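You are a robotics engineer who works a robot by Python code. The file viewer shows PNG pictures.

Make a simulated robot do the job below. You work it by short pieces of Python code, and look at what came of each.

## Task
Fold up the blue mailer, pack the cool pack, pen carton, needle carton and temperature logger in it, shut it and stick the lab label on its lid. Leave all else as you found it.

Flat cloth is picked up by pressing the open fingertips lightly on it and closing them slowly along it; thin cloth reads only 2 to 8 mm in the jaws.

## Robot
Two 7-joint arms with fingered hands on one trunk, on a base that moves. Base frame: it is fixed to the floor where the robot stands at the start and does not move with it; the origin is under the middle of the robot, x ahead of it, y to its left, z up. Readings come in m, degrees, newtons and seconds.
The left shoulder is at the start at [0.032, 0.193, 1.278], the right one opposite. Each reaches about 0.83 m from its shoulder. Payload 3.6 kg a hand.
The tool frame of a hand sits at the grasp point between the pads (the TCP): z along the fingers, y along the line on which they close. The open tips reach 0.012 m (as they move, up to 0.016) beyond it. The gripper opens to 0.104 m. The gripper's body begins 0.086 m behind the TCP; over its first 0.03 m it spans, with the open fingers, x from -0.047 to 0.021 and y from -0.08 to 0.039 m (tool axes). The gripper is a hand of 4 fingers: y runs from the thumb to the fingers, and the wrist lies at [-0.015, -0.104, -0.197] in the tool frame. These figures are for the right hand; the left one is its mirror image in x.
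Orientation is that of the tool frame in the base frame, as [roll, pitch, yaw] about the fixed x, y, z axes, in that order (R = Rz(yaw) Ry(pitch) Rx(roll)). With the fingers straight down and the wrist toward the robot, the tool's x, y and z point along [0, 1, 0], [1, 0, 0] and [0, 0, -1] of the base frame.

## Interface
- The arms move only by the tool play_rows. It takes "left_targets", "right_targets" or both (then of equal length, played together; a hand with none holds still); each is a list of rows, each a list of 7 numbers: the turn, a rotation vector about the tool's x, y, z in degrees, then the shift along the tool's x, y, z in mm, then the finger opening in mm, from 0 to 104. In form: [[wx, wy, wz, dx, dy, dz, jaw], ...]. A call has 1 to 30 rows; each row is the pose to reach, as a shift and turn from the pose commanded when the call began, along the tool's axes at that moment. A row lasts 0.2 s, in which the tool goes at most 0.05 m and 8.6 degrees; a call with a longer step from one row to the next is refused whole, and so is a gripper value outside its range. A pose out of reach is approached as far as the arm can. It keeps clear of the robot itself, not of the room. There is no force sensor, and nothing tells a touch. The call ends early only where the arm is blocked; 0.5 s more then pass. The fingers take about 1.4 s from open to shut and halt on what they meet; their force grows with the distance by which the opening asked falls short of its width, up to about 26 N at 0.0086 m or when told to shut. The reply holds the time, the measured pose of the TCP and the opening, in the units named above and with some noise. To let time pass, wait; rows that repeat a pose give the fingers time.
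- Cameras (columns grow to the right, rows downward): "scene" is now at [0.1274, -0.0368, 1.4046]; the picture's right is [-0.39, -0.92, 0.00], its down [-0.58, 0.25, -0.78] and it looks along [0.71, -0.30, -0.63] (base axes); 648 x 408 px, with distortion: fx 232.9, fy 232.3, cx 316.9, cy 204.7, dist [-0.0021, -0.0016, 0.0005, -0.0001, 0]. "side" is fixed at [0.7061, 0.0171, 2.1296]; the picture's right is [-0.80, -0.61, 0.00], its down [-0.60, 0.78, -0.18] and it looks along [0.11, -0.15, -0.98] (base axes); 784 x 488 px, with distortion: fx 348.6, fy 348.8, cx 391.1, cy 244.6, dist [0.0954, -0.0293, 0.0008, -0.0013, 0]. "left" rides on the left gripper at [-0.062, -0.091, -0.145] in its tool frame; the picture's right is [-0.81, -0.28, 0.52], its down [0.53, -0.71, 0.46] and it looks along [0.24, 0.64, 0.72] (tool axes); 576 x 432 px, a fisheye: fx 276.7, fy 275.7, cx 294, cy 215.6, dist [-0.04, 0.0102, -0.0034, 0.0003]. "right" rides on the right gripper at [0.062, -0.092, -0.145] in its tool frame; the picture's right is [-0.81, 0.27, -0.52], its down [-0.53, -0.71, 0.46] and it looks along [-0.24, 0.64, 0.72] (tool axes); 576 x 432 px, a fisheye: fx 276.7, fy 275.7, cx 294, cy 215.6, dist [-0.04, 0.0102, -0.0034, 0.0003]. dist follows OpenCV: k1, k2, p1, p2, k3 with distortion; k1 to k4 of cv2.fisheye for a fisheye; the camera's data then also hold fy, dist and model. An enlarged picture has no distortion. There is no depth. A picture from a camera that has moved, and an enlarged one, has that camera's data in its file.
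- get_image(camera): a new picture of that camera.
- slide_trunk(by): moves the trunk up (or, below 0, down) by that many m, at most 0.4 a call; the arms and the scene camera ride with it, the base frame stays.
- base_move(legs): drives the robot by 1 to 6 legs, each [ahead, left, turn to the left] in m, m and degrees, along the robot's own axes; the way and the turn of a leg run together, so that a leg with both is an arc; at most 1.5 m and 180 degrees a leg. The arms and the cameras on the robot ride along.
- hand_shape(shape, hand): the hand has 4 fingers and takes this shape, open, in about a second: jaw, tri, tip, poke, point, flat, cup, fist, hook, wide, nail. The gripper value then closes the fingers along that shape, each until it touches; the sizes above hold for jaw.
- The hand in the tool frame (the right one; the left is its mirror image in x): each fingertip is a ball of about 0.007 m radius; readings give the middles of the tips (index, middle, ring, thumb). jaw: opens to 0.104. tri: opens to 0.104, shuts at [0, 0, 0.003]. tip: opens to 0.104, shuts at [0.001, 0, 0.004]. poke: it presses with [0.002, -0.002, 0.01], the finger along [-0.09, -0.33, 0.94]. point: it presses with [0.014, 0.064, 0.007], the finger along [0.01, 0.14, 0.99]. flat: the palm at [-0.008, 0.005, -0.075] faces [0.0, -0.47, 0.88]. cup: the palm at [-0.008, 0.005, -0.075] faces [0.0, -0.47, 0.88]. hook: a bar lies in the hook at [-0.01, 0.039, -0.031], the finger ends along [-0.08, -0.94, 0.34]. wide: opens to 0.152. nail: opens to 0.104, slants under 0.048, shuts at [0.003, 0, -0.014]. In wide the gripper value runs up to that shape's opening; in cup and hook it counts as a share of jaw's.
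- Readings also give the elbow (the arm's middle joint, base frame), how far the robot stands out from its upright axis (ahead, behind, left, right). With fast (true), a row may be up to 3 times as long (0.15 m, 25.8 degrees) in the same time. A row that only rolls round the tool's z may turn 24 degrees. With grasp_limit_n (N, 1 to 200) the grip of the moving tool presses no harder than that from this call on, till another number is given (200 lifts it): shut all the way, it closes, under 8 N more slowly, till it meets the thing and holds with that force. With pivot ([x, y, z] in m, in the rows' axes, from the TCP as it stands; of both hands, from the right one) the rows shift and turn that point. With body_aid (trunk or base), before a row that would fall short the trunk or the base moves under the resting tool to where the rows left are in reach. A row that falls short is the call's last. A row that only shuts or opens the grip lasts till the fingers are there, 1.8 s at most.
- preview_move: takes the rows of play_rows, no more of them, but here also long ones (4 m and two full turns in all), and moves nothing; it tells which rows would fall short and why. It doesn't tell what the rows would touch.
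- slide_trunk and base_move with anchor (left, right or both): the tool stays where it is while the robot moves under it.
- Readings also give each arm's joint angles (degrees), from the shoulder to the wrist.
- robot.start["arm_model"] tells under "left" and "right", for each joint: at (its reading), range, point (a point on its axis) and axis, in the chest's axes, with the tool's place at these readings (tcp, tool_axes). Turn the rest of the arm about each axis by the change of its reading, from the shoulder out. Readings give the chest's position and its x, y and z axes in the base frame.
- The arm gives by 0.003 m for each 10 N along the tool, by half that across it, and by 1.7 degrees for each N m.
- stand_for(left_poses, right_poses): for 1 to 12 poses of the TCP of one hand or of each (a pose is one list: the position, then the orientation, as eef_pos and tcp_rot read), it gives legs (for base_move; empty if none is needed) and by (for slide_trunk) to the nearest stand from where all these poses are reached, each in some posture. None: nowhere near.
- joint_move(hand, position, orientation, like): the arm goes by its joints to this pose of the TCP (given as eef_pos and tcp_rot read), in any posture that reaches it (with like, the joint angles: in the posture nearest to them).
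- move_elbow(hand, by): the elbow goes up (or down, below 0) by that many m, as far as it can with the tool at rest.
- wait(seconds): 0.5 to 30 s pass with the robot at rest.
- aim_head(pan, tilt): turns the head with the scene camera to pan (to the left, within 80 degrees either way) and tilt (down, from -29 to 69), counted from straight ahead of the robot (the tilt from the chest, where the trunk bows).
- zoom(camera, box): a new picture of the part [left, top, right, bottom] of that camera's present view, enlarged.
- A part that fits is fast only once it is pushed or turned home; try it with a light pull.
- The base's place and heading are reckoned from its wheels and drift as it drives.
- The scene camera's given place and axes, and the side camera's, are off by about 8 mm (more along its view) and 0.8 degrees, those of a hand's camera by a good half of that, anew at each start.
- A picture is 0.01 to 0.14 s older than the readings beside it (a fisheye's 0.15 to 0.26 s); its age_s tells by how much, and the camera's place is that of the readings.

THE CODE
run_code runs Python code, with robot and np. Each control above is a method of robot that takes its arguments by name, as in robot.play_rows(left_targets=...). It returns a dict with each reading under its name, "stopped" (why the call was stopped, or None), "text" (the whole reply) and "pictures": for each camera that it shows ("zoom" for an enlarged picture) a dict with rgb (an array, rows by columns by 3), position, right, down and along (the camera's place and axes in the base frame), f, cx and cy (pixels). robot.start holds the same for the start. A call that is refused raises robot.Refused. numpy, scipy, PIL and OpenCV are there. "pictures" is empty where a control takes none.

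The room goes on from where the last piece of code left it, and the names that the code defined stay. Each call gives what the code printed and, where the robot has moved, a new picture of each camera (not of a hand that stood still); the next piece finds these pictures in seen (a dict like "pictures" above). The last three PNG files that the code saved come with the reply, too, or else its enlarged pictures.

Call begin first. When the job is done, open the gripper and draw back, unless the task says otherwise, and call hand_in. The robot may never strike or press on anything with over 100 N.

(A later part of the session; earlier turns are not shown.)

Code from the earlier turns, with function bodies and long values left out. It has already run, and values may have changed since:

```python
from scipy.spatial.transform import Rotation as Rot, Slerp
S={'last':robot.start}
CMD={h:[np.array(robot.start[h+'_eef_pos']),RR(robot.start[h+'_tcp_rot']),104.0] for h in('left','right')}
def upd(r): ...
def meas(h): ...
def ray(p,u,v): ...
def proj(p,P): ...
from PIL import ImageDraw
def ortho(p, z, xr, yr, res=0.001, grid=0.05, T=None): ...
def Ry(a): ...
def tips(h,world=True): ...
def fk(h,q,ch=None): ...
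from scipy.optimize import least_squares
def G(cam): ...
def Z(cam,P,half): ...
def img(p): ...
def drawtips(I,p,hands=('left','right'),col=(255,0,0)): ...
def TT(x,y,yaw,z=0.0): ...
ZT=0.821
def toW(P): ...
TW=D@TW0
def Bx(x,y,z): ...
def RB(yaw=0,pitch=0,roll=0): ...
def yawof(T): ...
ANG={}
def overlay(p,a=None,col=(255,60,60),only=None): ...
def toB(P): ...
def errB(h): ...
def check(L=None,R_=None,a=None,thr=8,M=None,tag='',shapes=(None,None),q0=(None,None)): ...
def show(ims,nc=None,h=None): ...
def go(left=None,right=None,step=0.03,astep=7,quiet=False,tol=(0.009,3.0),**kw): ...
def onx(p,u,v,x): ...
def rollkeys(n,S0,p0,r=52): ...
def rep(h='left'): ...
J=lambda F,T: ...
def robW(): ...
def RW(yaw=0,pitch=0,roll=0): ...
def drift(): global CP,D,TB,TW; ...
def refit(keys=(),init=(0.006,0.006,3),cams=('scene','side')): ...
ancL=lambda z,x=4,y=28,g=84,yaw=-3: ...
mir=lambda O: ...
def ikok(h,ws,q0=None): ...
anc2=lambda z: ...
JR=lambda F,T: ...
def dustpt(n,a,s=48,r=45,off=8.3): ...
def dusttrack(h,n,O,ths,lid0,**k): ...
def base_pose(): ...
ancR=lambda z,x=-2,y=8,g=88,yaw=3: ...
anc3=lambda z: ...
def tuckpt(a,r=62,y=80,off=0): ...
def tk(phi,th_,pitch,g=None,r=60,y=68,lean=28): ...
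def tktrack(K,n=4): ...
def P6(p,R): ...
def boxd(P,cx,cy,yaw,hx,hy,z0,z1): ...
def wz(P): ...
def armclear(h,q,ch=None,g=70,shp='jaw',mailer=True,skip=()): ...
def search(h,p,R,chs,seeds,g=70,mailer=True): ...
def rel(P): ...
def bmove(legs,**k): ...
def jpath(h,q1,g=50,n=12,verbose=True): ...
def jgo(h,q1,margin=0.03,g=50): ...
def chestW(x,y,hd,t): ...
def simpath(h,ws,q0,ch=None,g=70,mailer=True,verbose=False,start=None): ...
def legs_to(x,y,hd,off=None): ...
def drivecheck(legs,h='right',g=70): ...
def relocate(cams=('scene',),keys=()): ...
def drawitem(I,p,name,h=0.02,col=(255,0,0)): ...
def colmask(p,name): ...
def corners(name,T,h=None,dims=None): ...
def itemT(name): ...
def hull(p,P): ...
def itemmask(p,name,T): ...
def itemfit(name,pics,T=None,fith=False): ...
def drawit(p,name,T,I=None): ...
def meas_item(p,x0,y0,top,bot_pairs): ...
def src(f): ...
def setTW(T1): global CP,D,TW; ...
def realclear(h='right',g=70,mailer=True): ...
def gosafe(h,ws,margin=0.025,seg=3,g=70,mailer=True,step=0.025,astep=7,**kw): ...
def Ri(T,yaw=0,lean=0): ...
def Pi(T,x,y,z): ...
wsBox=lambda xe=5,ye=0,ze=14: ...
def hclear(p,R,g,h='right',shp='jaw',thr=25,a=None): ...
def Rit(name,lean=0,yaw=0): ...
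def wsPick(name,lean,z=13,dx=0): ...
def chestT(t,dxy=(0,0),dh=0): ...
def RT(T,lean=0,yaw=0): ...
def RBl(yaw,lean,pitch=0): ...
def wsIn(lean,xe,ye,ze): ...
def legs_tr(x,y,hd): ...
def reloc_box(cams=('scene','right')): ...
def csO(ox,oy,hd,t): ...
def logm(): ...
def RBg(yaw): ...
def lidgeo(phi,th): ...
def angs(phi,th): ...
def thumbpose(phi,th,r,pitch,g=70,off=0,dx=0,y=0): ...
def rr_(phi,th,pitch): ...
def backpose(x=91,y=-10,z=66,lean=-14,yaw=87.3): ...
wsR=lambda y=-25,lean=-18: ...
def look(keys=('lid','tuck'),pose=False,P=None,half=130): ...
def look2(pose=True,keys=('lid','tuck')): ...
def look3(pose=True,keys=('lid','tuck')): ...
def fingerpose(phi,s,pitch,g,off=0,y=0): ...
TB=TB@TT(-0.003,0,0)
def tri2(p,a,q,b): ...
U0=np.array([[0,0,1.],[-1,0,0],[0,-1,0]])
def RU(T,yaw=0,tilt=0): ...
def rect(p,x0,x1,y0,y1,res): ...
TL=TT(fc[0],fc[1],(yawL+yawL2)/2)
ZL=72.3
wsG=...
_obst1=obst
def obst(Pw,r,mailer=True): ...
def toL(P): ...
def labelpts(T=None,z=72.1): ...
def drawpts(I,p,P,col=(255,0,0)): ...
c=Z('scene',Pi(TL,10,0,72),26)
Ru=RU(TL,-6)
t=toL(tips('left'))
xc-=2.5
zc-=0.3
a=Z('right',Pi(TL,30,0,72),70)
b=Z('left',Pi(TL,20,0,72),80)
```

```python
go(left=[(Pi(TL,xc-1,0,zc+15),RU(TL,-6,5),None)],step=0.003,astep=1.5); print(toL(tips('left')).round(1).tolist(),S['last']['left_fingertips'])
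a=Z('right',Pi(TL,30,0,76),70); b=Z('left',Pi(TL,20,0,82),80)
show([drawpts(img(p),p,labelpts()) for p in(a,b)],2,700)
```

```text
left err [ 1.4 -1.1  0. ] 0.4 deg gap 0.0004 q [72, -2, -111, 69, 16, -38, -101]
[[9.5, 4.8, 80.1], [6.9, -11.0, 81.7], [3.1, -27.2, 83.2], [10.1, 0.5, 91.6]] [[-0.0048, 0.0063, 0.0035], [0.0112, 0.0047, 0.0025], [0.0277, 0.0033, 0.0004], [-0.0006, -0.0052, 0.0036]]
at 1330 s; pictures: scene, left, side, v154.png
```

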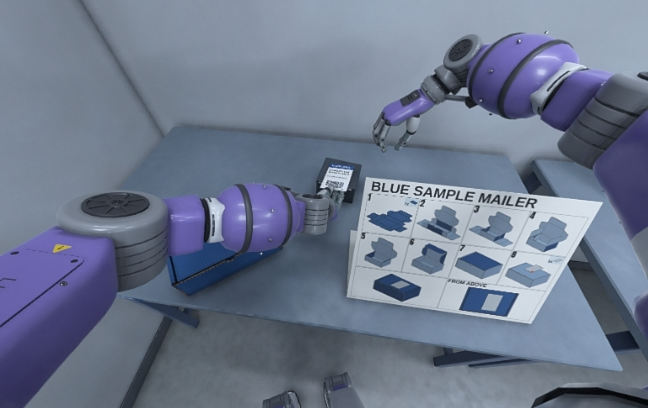

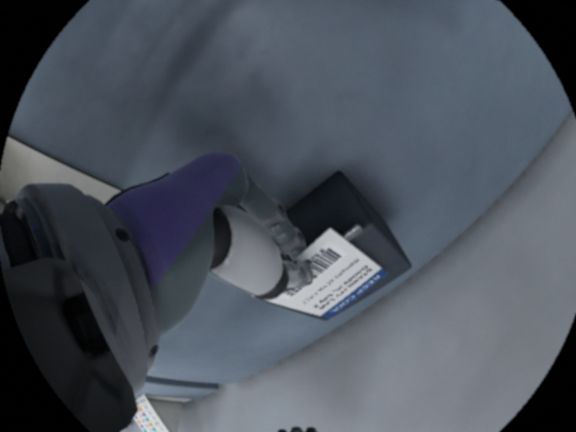

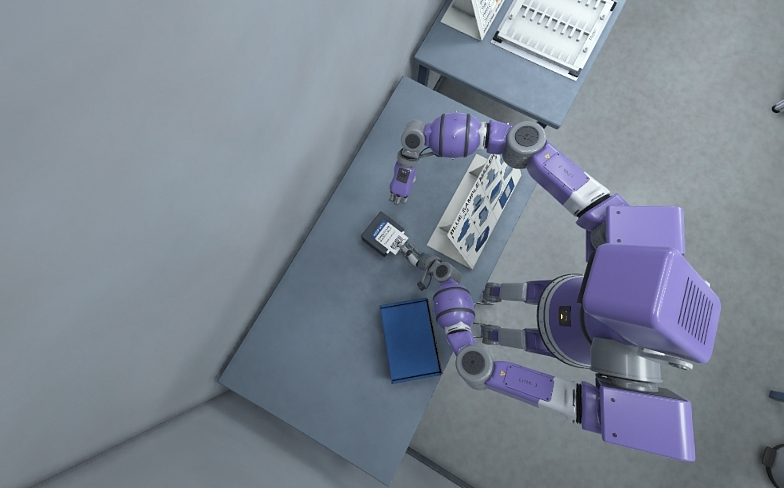

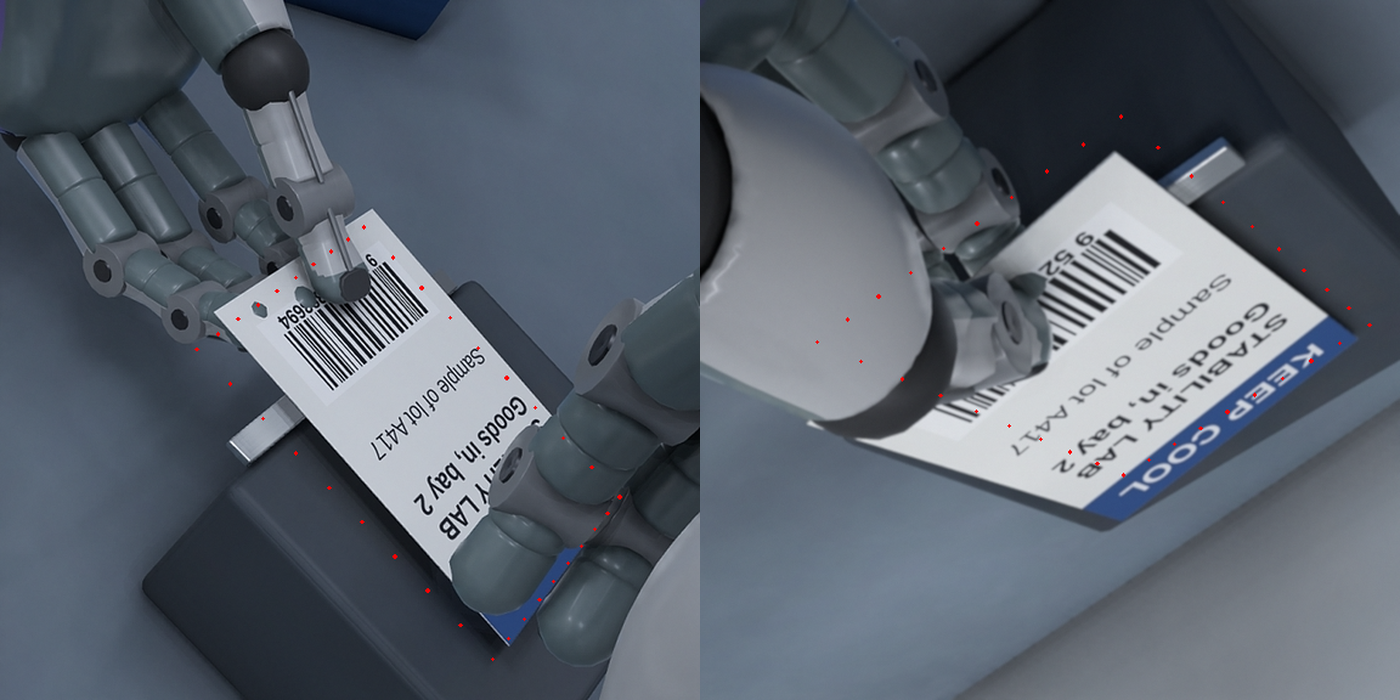

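```python
go(left=[(Pi(TL,xc-1,0,zc+40),RU(TL,-6,3),None)],step=0.005,astep=1.5); print(toL(tips('left')).round(1).tolist(),S['last']['left_fingertips'])
upd(robot.wait(seconds=1.5))
a=Z('right',Pi(TL,40,0,105),80); b=Z('left',Pi(TL,30,0,108),90); c=Z('scene',Pi(TL,50,0,105),30)
show([img(a),img(b)],2,700); show([img(c)],1,700); pa,pb,pc=a,b,c
```

```text
left err [ 1.8 -0.5  1. ] 0.4 deg gap 0.0004 q [73, 0, -109, 74, 14, -40, -100]
[[9.5, 5.4, 106.2], [6.7, -9.9, 108.4], [3.0, -26.9, 110.2], [9.7, 1.2, 117.7]] [[-0.0048, 0.0063, 0.0035], [0.0107, 0.0042, 0.0023], [0.028, 0.0025, 0.0004], [-0.0006, -0.0052, 0.0036]]
at 1333 s; pictures: scene, left, side, v155.png, v156.png
```

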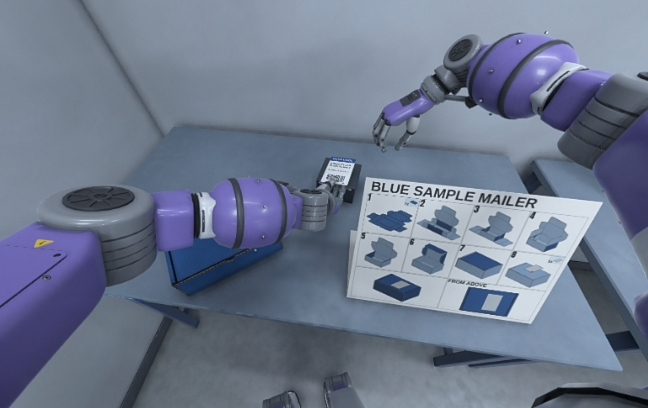

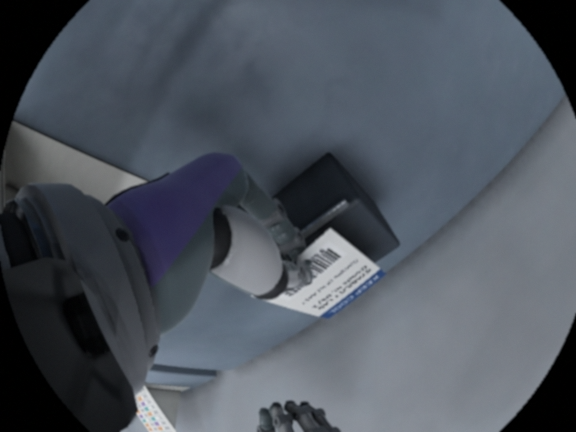

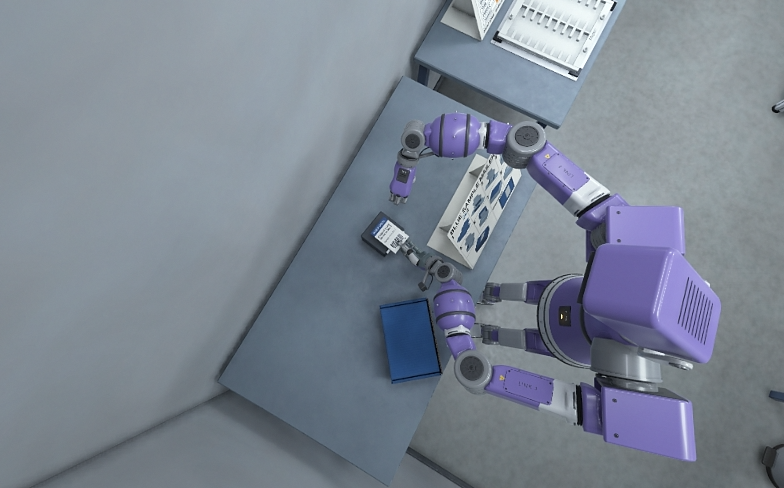

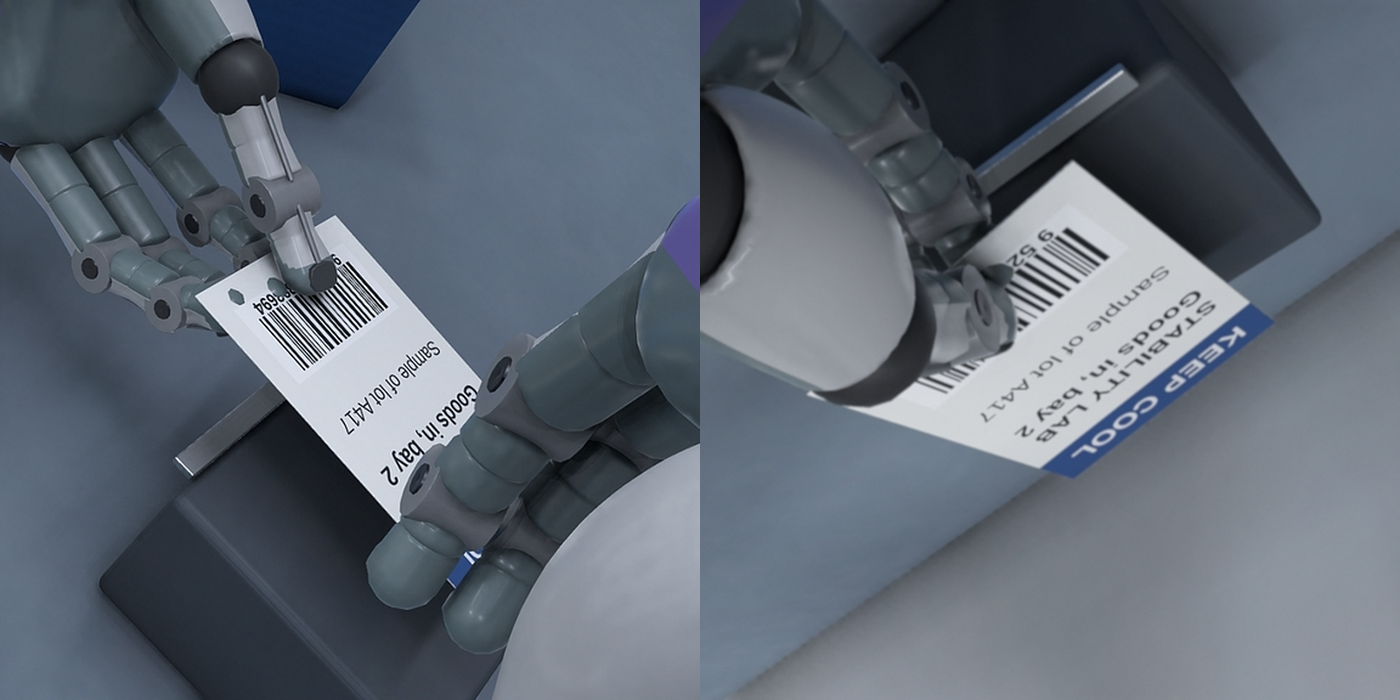

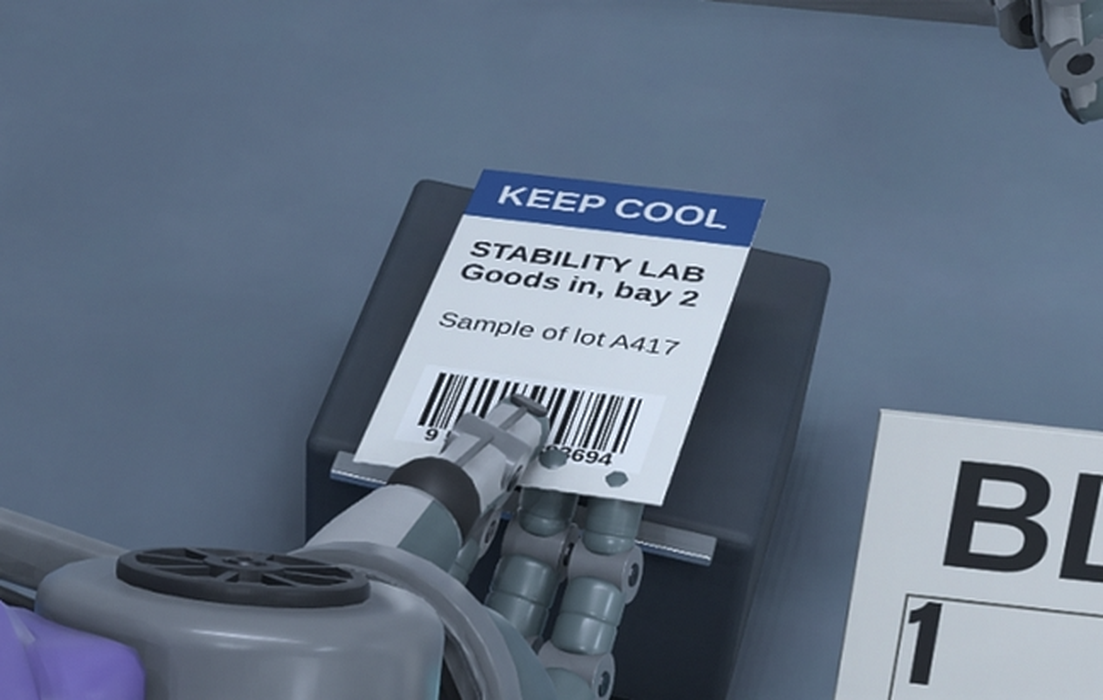

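```python
LC={'FL':(0,38,0),'FR':(0,-38,0),'BR':(114,-38,0),'BL':(114,38,0)}
def fitlabel(obs,R0,t0):
    def f(x):
        R=Rot.from_rotvec(x[:3]).as_matrix()@R0; e=[]
        for p,H,pts,wt in obs:
            s=p['rgb'].shape[0]/H
            for k,uv in pts.items():
                P=t0+x[3:]+R@np.array(LC[k])*0.001; o,d=ray(p,uv[0]*s,uv[1]*s); v=P-o; e+=list((v-(v@d)*d)*1000*wt)
        return np.array(e)
    r=least_squares(f,np.zeros(6)); print('res mm',np.abs(r.fun).max().round(2))
    return Rot.from_rotvec(r.x[:3]).as_matrix()@R0,t0+r.x[3:]
obs=[(pa,700,{'FL':(334,216),'FR':(195,292)},1),(pb,700,{'FL':(372,160),'BL':(575,321),'BR':(373,480),'FR':(107,394)},0.6),(pc,700,{'FL':(355,460),'FR':(663,505),'BR':(766,200),'BL':(484,169)},1)]
Rl,tl=fitlabel(obs,TL[:3,:3],Pi(TL,0,0,112))
pm,Rm=meas('left'); Rtl=Rm.T@Rl; ttl=Rm.T@(tl-pm)
print('label origin in tool mm',(ttl*1000).round(1),'rel euler (zyx) vs ideal',Rot.from_matrix(U0@Rtl).as_euler('ZYX',degrees=True).round(1))
print({k:toL(tl+Rl@np.array(v)*0.001)[0].round(1).tolist() for k,v in LC.items()})
LIDZ=84.5
def placepose(tilt,h=0,xfar=56,yc=-20,g=0):
    """label's far edge centre at B(xfar,yc,LIDZ+h); near end raised by tilt"""
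    Rl=TB[:3,:3]@Ry(tilt); tl=Bx(xfar,yc,LIDZ+h)-Rl@[0.114,0,0]; R=Rl@Rtl.T
    return (tl-R@ttl,R,g)
ANG['lid']=90
for tilt in(14,17,20,23,26):
    w=placepose(tilt); print(tilt,toB(w[0])[0].round(),'closed',hclear(w[0],w[1],0,'left',thr=30),'| g14',hclear(w[0],w[1],14,'left',thr=30))
```

```text
res mm 1.03
label origin in tool mm [ 2.9  1.5 -7.9] rel euler (zyx) vs ideal [ 4.8 -1.6 -8.4]
{'FL': [-1.6, 36.2, 106.0], 'FR': [-3.4, -39.0, 117.0], 'BR': [110.6, -42.0, 114.7], 'BL': [112.3, 33.2, 103.6]}
14 [-46. -18. 112.] closed  F:mid1 -5 lid:mid1 -6 tuck:mid1 -4 | g14  F:mid1 -6 lid:ring2 -8 tuck:mid1 -7
17 [-45. -18. 117.] closed  F:mid1 -1 lid:mid1 0 tuck:mid1 0 | g14  F:mid1 -3 lid:mid1 -3 tuck:mid1 -4
20 [-43. -18. 122.] closed  F:mid1 5 lid:mid1 6 tuck:mid1 5 | g14  F:mid1 3 lid:mid1 3 tuck:mid1 2
23 [-41. -18. 127.] closed  F:mid1 12 lid:mid1 13 tuck:mid1 12 | g14  F:mid1 10 lid:mid1 10 tuck:mid1 9
26 [-38. -18. 132.] closed  F:mid1 20 lid:mid1 20 tuck:mid1 19 | g14  F:mid1 17 lid:mid2 16 tuck:mid1 16
at 1333 s; pictures: none, as the robot has not moved
```

```python
gosafe('left',[(Pi(TL,-25,25,190),RU(TL,0,5),None)],g=5,margin=0.03,step=0.015,seg=6); print(S['last']['left_fingertips'])
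qL=S['last']['left_joint angles']; qR=S['last']['right_joint angles']
def anchorpose(x,y,z,yaw=70,g=0):
    R=RB(yaw); return (Bx(x,y,z)-R@np.array([0.006,0.006,0.004]),R,g)
wsPl=[placepose(22,50),placepose(22,0)]; w=wsPl[-1]; wsPl.append((w[0]+TB[:3,:3]@[-0.05,0,0.01],w[1],0))
wsA=[anchorpose(80,-90,170),anchorpose(52,-20,115),anchorpose(52,-20,96),anchorpose(0,-20,93),anchorpose(-45,-20,93)]
for cs in[(-0.18,-0.72,50,0.028),(-0.17,-0.70,52,0.028),(-0.2,-0.72,45,0.028),(-0.21,-0.72,42,0.028)]:
    ch=chestW(*cs); pl,Rl_,_,_=fk('left',qL,ch); pr_,Rr_,_,_=fk('right',qR,ch)
    a=simpath('left',wsPl,qL,ch=ch,g=5,mailer=False,start=(pl,Rl_,5)); b=simpath('right',wsA,qR,ch=ch,g=5,mailer=False,start=(pr_,Rr_,5))
    print(cs,toB(pl).round(),toB(pr_).round(),'\n  L',a and(a[0],a[1],a[2][-1]),'\n  R',b and(b[0],b[1],b[2][2]))
```

```text
q [82, 8, -106, 94, 23, -56, -99] elbow [ 0.01  -0.412  0.4  ] {'card': (0.064, 'palm')}
[[-0.0055, 0.0063, 0.0035], [0.0107, 0.0042, 0.0023], [0.028, 0.0025, 0.0004], [0.0, -0.0054, 0.0034]]
(-0.18, -0.72, 50, 0.028) [[ 79. -50. 176.]] [[ 136. -230.  185.]] 
  L ((0.105, 'table', 'ring0', 1), 25, [79, 6, -110, 117, 34, -90, -83]) 
  R ((0.029, 'card', 'fore', 4), 31, [80, 47, -98, 91, 86, -33, -16])
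(-0.17, -0.7, 52, 0.028) [[100. -22. 176.]] [[ 163. -200.  185.]] 
  L ((0.105, 'table', 'ring0', 1), 23, [77, 2, -111, 117, 33, -92, -82]) 
  R ((0.032, 'card', 'fore', 4), 25, [79, 53, -98, 98, 80, -32, -10])
(-0.2, -0.72, 45, 0.028) [[ 58. -84. 176.]] [[  99. -268.  185.]] 
  L ((0.105, 'table', 'ring0', 1), 25, [79, 8, -109, 115, 35, -90, -82]) 
  R ((0.026, 'card', 'fore', 4), 38, [81, 40, -97, 82, 95, -35, -27])
(-0.21, -0.72, 42, 0.028) [[  45. -105.  176.]] [[  76. -292.  185.]] 
  L ((0.105, 'table', 'ring0', 1), 25, [79, 9, -108, 114, 36, -90, -81]) 
  R ((0.024, 'card', 'fore', 4), 42, [80, 35, -96, 76, 99, -37, -33])
at 1335 s; pictures: scene, left, side
```

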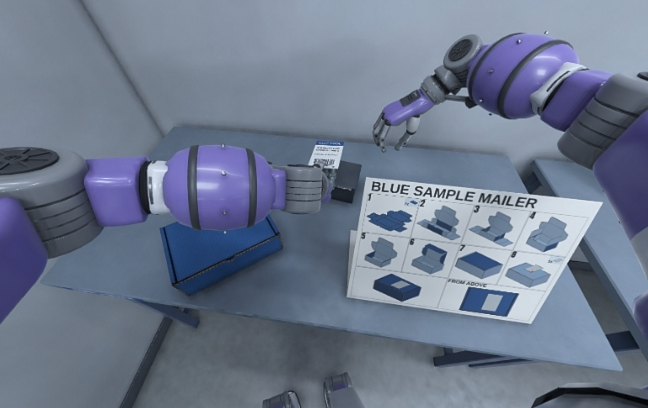

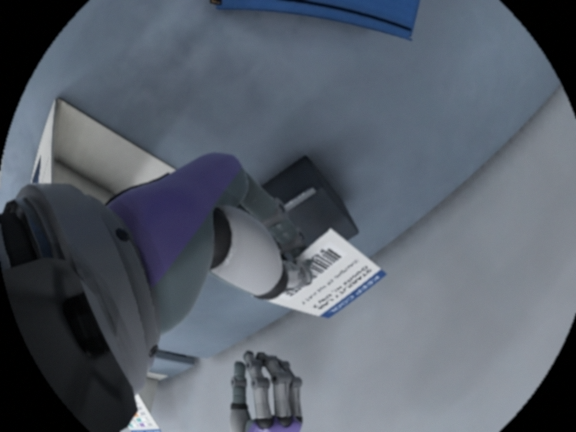

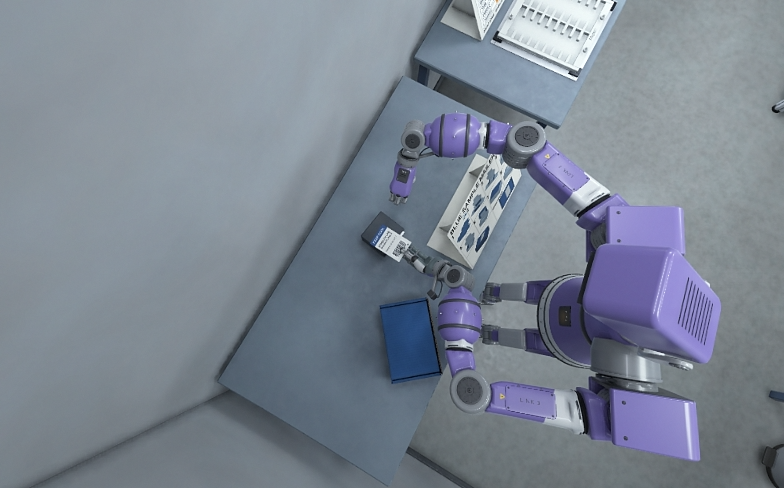

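```python
legs=legs_tr(-0.175,-0.70,52); print(legs)
assert drivecheck(legs,'right',20)>0.05 and drivecheck(legs,'left',5)>0.05
bmove(legs); upd(robot.aim_head(pan=-10,tilt=58)); print(S['last']['left_fingertips'])
w=placepose(22,70); w=(w[0]+TB[:3,:3]@[-0.02,0.0,0],w[1],None)
assert ikok('left',[w])
gosafe('left',[w],g=5,margin=0.03,step=0.02,astep=5,seg=6)
gosafe('right',[anchorpose(90,-130,175,80,0)],g=5,margin=0.03,step=0.02,seg=6,grasp_limit_n=200)
pa=G('right'); pc=G('scene'); pz=Z('right',Bx(0,-10,90),130); zs=Z('scene',Bx(0,0,90),70)
show([overlay(pz,only=('lid','F','B','SR','SL')),overlay(zs,only=('lid','F','B','SR','SL'))],2,720)
```

```text
[[np.float64(0.04124370362877685), np.float64(0.011304443815318517), 0], [0, 0, np.float64(30.719074803148757)]]
drive worst (0.092, 'card', 'fore', [np.float64(0.04124370362877685), np.float64(0.011304443815318517), 0], np.float64(0.0))
drive worst (0.054, 'mailer', 'mid1', [0, 0, np.float64(30.719074803148757)], np.float64(1.0))
stopped None (array([-0.174, -0.702,  1.313]), np.float64(52.7))
[[-0.0068, 0.0052, 0.0029], [0.011, 0.0045, 0.0022], [0.028, 0.0025, 0.0004], [0.0, -0.0054, 0.0034]]
q [83, 2, -103, 117, 43, -92, -87] elbow [-0.12  -0.339  0.405] {'mailer': (0.076, 'mid1')}
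q [79, 65, -86, 89, 112, -51, -53] elbow [ 0.297 -0.847  0.441] {'mailer': (0.079, 'idxtip')}
at 1343 s; pictures: scene, right, left, side, v157.png
```

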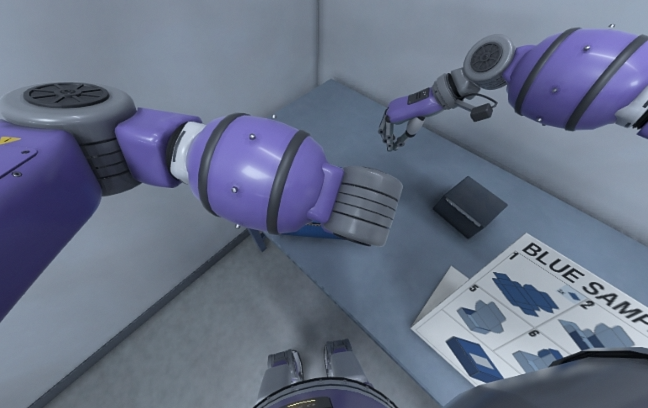

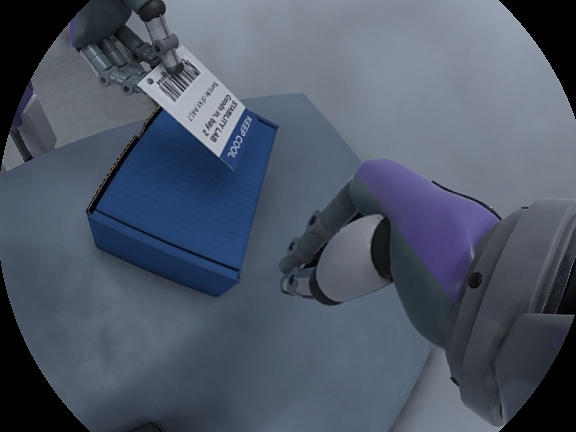

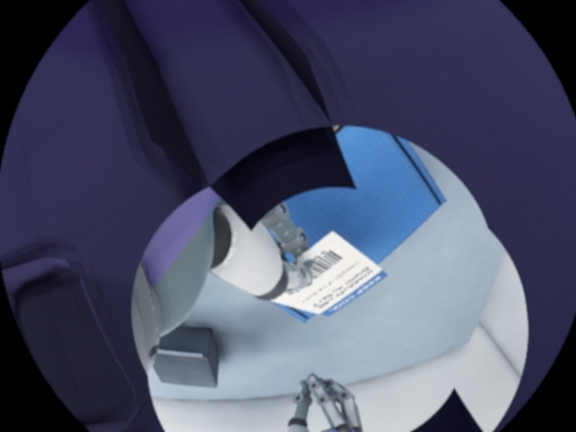

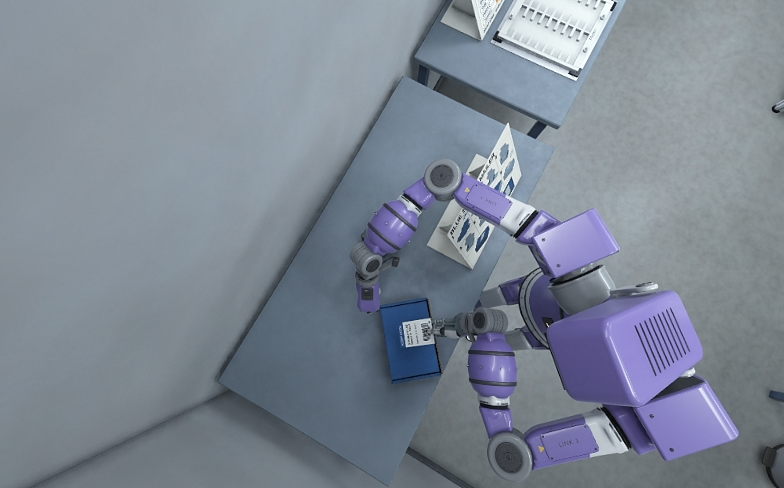

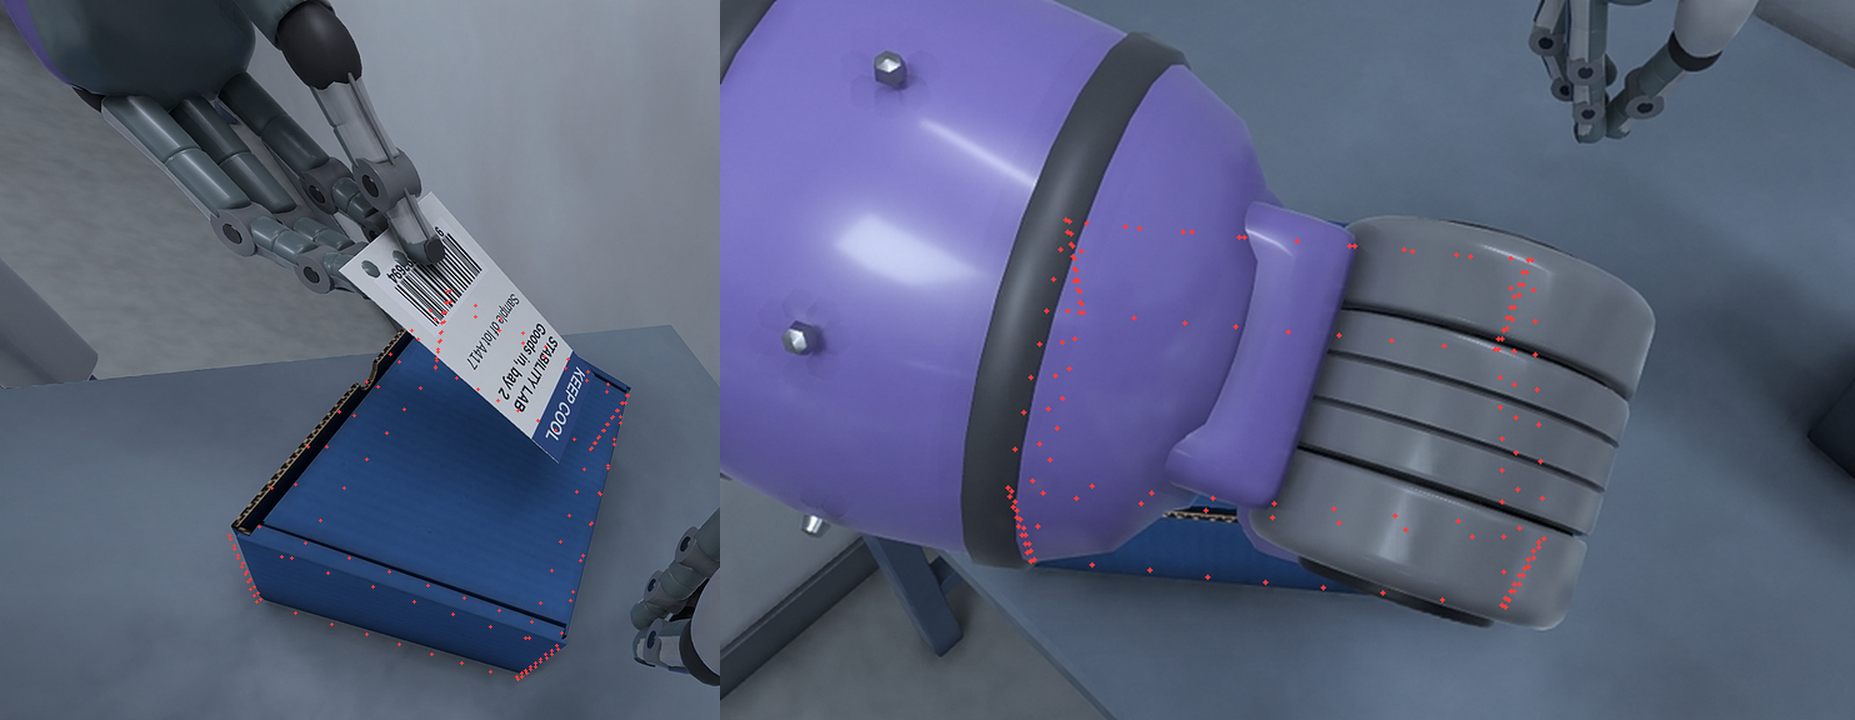

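```python
print(errB('left')); r=upd(robot.move_elbow(hand='left',by=0.10)); print(r['stopped']); realclear('left',5); print(errB('left'))
s_=pz['rgb'].shape[0]/720
cs_={(-82,-127.5,85):(232,529),(82,-127.5,85):(566,641),(82,127.5,85):(630,389),(-82,-127.5,1):(258,598),(82,-127.5,1):(523,674)}
def f(x):
    T=TB@TT(*x); e=[]
    for k,uv in cs_.items():
        P=T[:3,:3]@np.array(k)*0.001+T[:3,3]+[0,0,ZT]; e+=list(proj(pz,P)[0]/s_-uv)
    return np.array(e)
r=least_squares(f,[0,0,0.],x_scale=[0.001,0.001,0.3]); print(r.x,r.fun.round(1)); TB=TB@TT(*r.x)
pa=Z('right',Bx(-10,-20,165),70); pb=Z('left',meas('left')[0]+meas('left')[1]@[0,0,0.04],90); zd=Z('side',Bx(0,0,100),45)
pm,Rm=meas('left'); PL=np.array([pm+Rm@(ttl+Rtl@np.array(v)*0.001) for v in LC.values()])
show([drawpts(img(pa),pa,PL),drawpts(img(pb),pb,PL)],2,700); show([overlay(zd,only=('lid','F','B','SR','SL'))],1,600)
```

```text
[-1.1  1.2 -0.7]
None
q [103, -5, -118, 117, 53, -75, -72] elbow [-0.086 -0.356  0.504] {'mailer': (0.075, 'mid1')}
[-1.2  1.3 -1. ]
[-0.001   0.0068  0.3658] [ 3.5  3.6 -5.9  0.4 -1.6 -1.4  2.4 -1.3 -3.6 -0.4]
at 1345 s; pictures: scene, side, v158.png, v159.png
```

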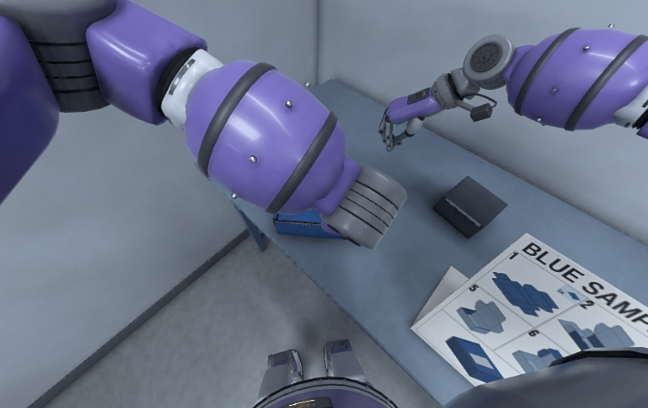

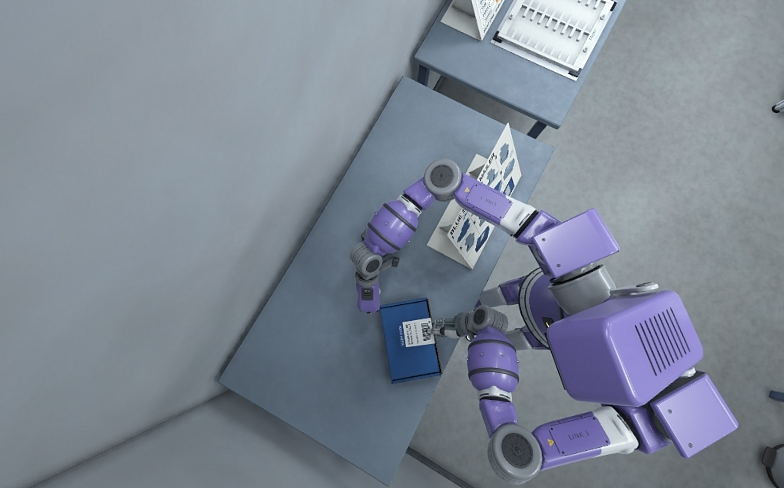

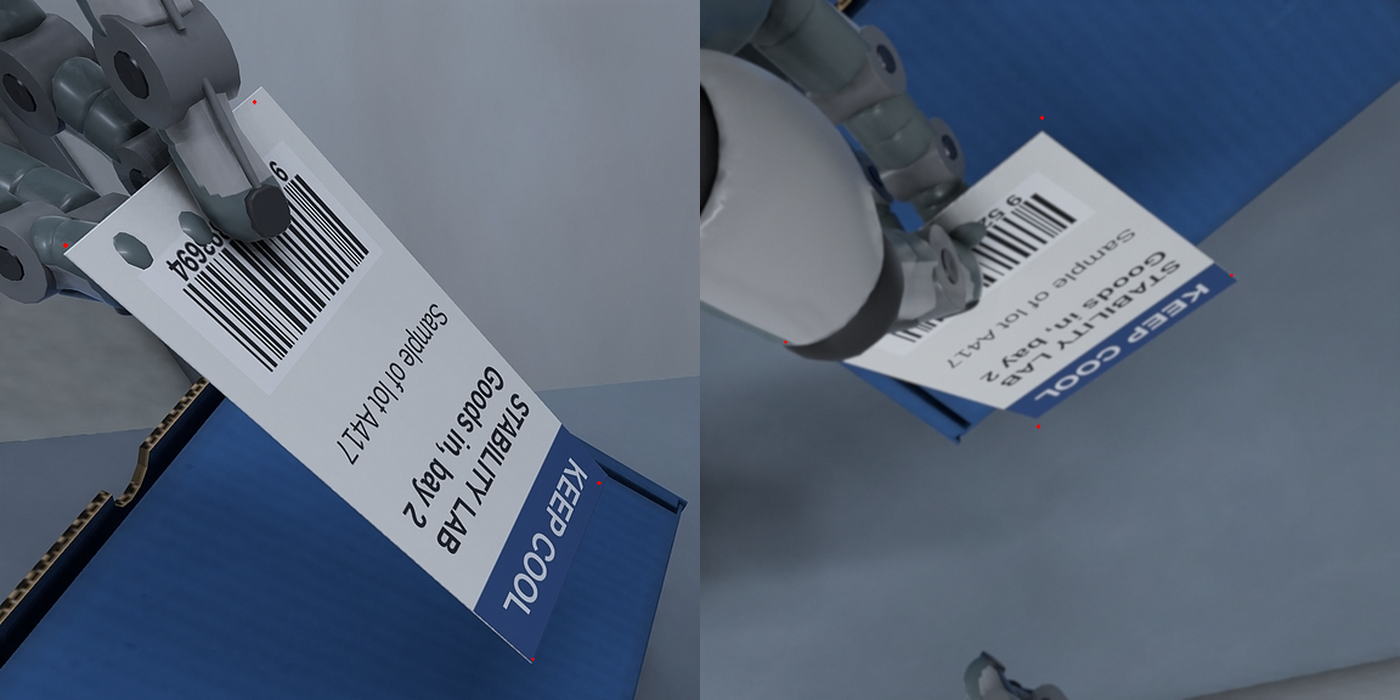

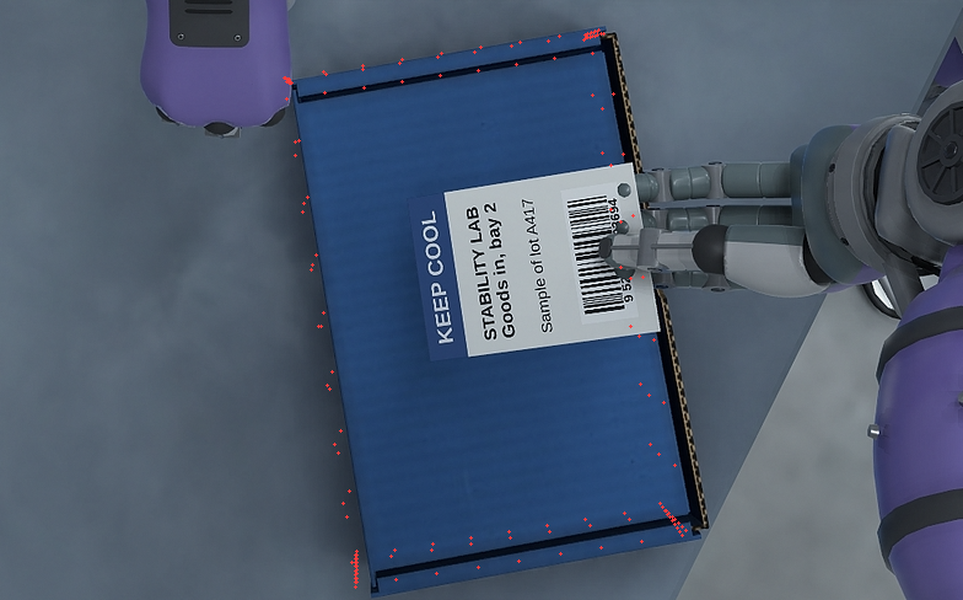

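```python
TB=TB@TT(0,-0.002,0)
w=placepose(22,8,g=None); assert ikok('left',[w])
gosafe('left',[w],g=5,mailer=False,margin=0.03,step=0.012,seg=8); print(errB('left'))
zd=Z('side',Bx(0,0,90),42); pa=Z('right',Bx(0,-20,100),80)
I0=ortho(zd,ZT+0.086,(-0.105,0.095),(-0.14,0.14),res=0.0003,grid=0.02,T=TB)
show([I0,img(pa)],2,667)
pm,Rm=meas('left'); PL=np.array([pm+Rm@(ttl+Rtl@np.array(v)*0.001) for v in LC.values()]); print(toB(PL).round(1)); print(toB(zd['position']))
```

```text
q [88, -2, -117, 108, 42, -77, -80] elbow [-0.104 -0.348  0.423] {}
[-1.8 -0.7 -1.9]
[[-51.3  17.4 133.2]
 [-51.7 -58.6 133.4]
 [ 54.1 -59.2  90.8]
 [ 54.4  16.8  90.6]]
[[  41.4672  -97.2038 1305.3762]]
at 1349 s; pictures: scene, left, side, v160.png
```

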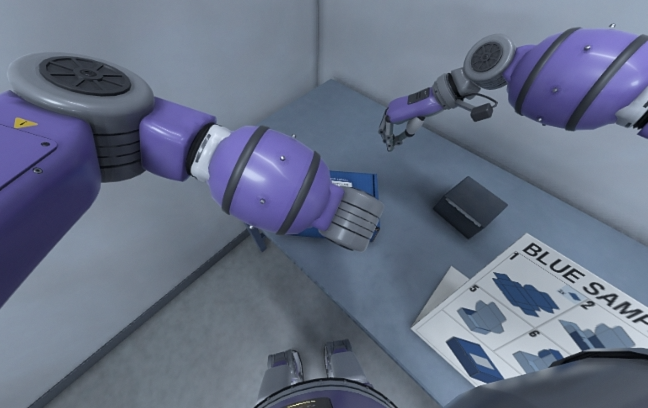

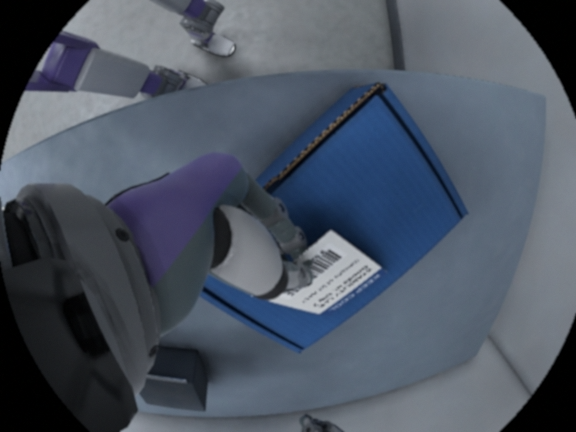

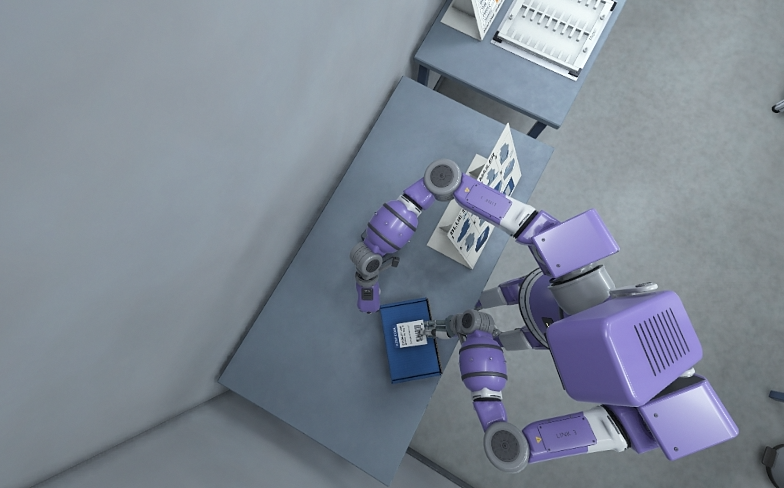

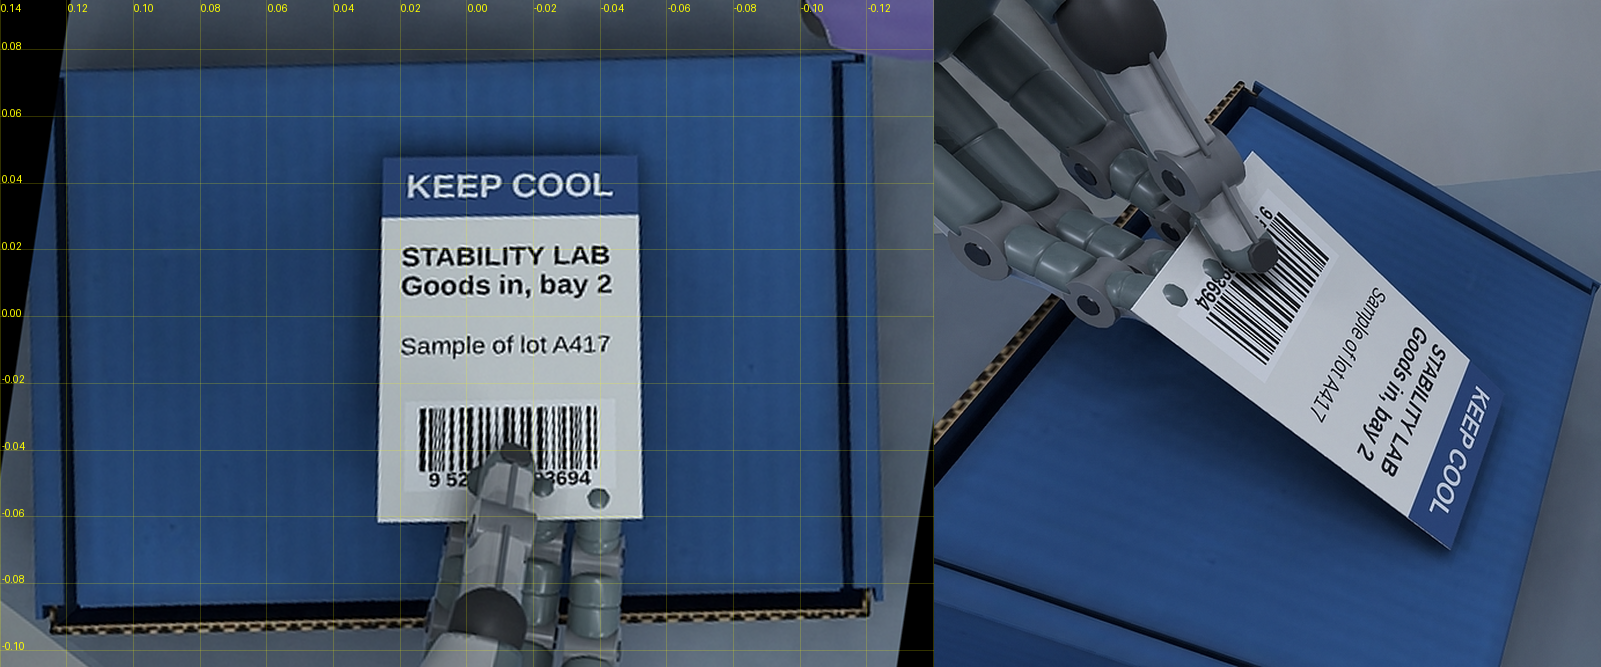

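```python
TB=TB@TT(-0.0006,-0.0044,0.75); LIDZ=85.3
def labelB():
    pm,Rm=meas('left'); return toB(np.array([pm+Rm@(ttl+Rtl@np.array(v)*0.001) for v in LC.values()]))
xf,yf,hh=58,-19.5,3.5
go(left=[placepose(22,hh,xf,yf,None)],step=0.003); L_=labelB(); print(L_.round(1))
far=L_[2:].mean(0); xf+=57-far[0]; yf+=-20-far[1]; hh+=85.3-far[2]
go(left=[placepose(22,hh,xf,yf,None)],step=0.002); L_=labelB(); print(L_.round(1))
wa=[anchorpose(70,-50,135,80),anchorpose(53,-20,106,80)]
for w in wa: check(None,w,thr=12)
r=simpath('right',wa,S['last']['right_joint angles'],g=5,mailer=False,start=tuple(CMD['right'])); print(r); assert r[0][0]>0.04
gosafe('right',wa,g=5,mailer=False,margin=0.035,step=0.015,seg=6); print(toB(tips('right')).round(1).tolist())
pa=Z('right',Bx(30,-20,92),80); pb=Z('left',Bx(45,-20,92),60)
show([img(pa),img(pb)],2,700)
```

```text
left err [-1.6  0.9  0.8] 0.2 deg gap 0.0004 q [84, -1, -115, 106, 40, -80, -82]
[[-49.4  19.4 132.3]
 [-49.2 -56.6 132.3]
 [ 56.5 -56.2  89.6]
 [ 56.2  19.8  89.5]]
left err [-1.6  0.  -0.3] 0.1 deg gap 0.0004 q [82, -1, -114, 106, 39, -80, -84]
[[-48.7  16.7 126.8]
 [-48.7 -59.3 127. ]
 [ 56.9 -59.3  84.2]
 [ 56.9  16.7  84.1]]
 R q=[78, 56, -90, 92, 102, -43, -40]
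 R q=[76, 52, -94, 93, 96, -37, -34]
((0.086, 'card', 'fore', 1), 51, [[78, 56, -90, 92, 102, -43, -40], [76, 52, -93, 93, 96, -38, -34]])
q [78, 56, -90, 91, 103, -43, -41] elbow [ 0.298 -0.8    0.421] {}
q [77, 52, -95, 92, 98, -37, -35] elbow [ 0.295 -0.782  0.413] {'card': (0.09, 'fore')}
[[51.6, -21.9, 106.4], [69.3, -25.5, 106.3], [85.0, -28.7, 109.9], [59.7, -25.2, 108.8]]
at 1356 s; pictures: scene, right, left, side, v161.png
```

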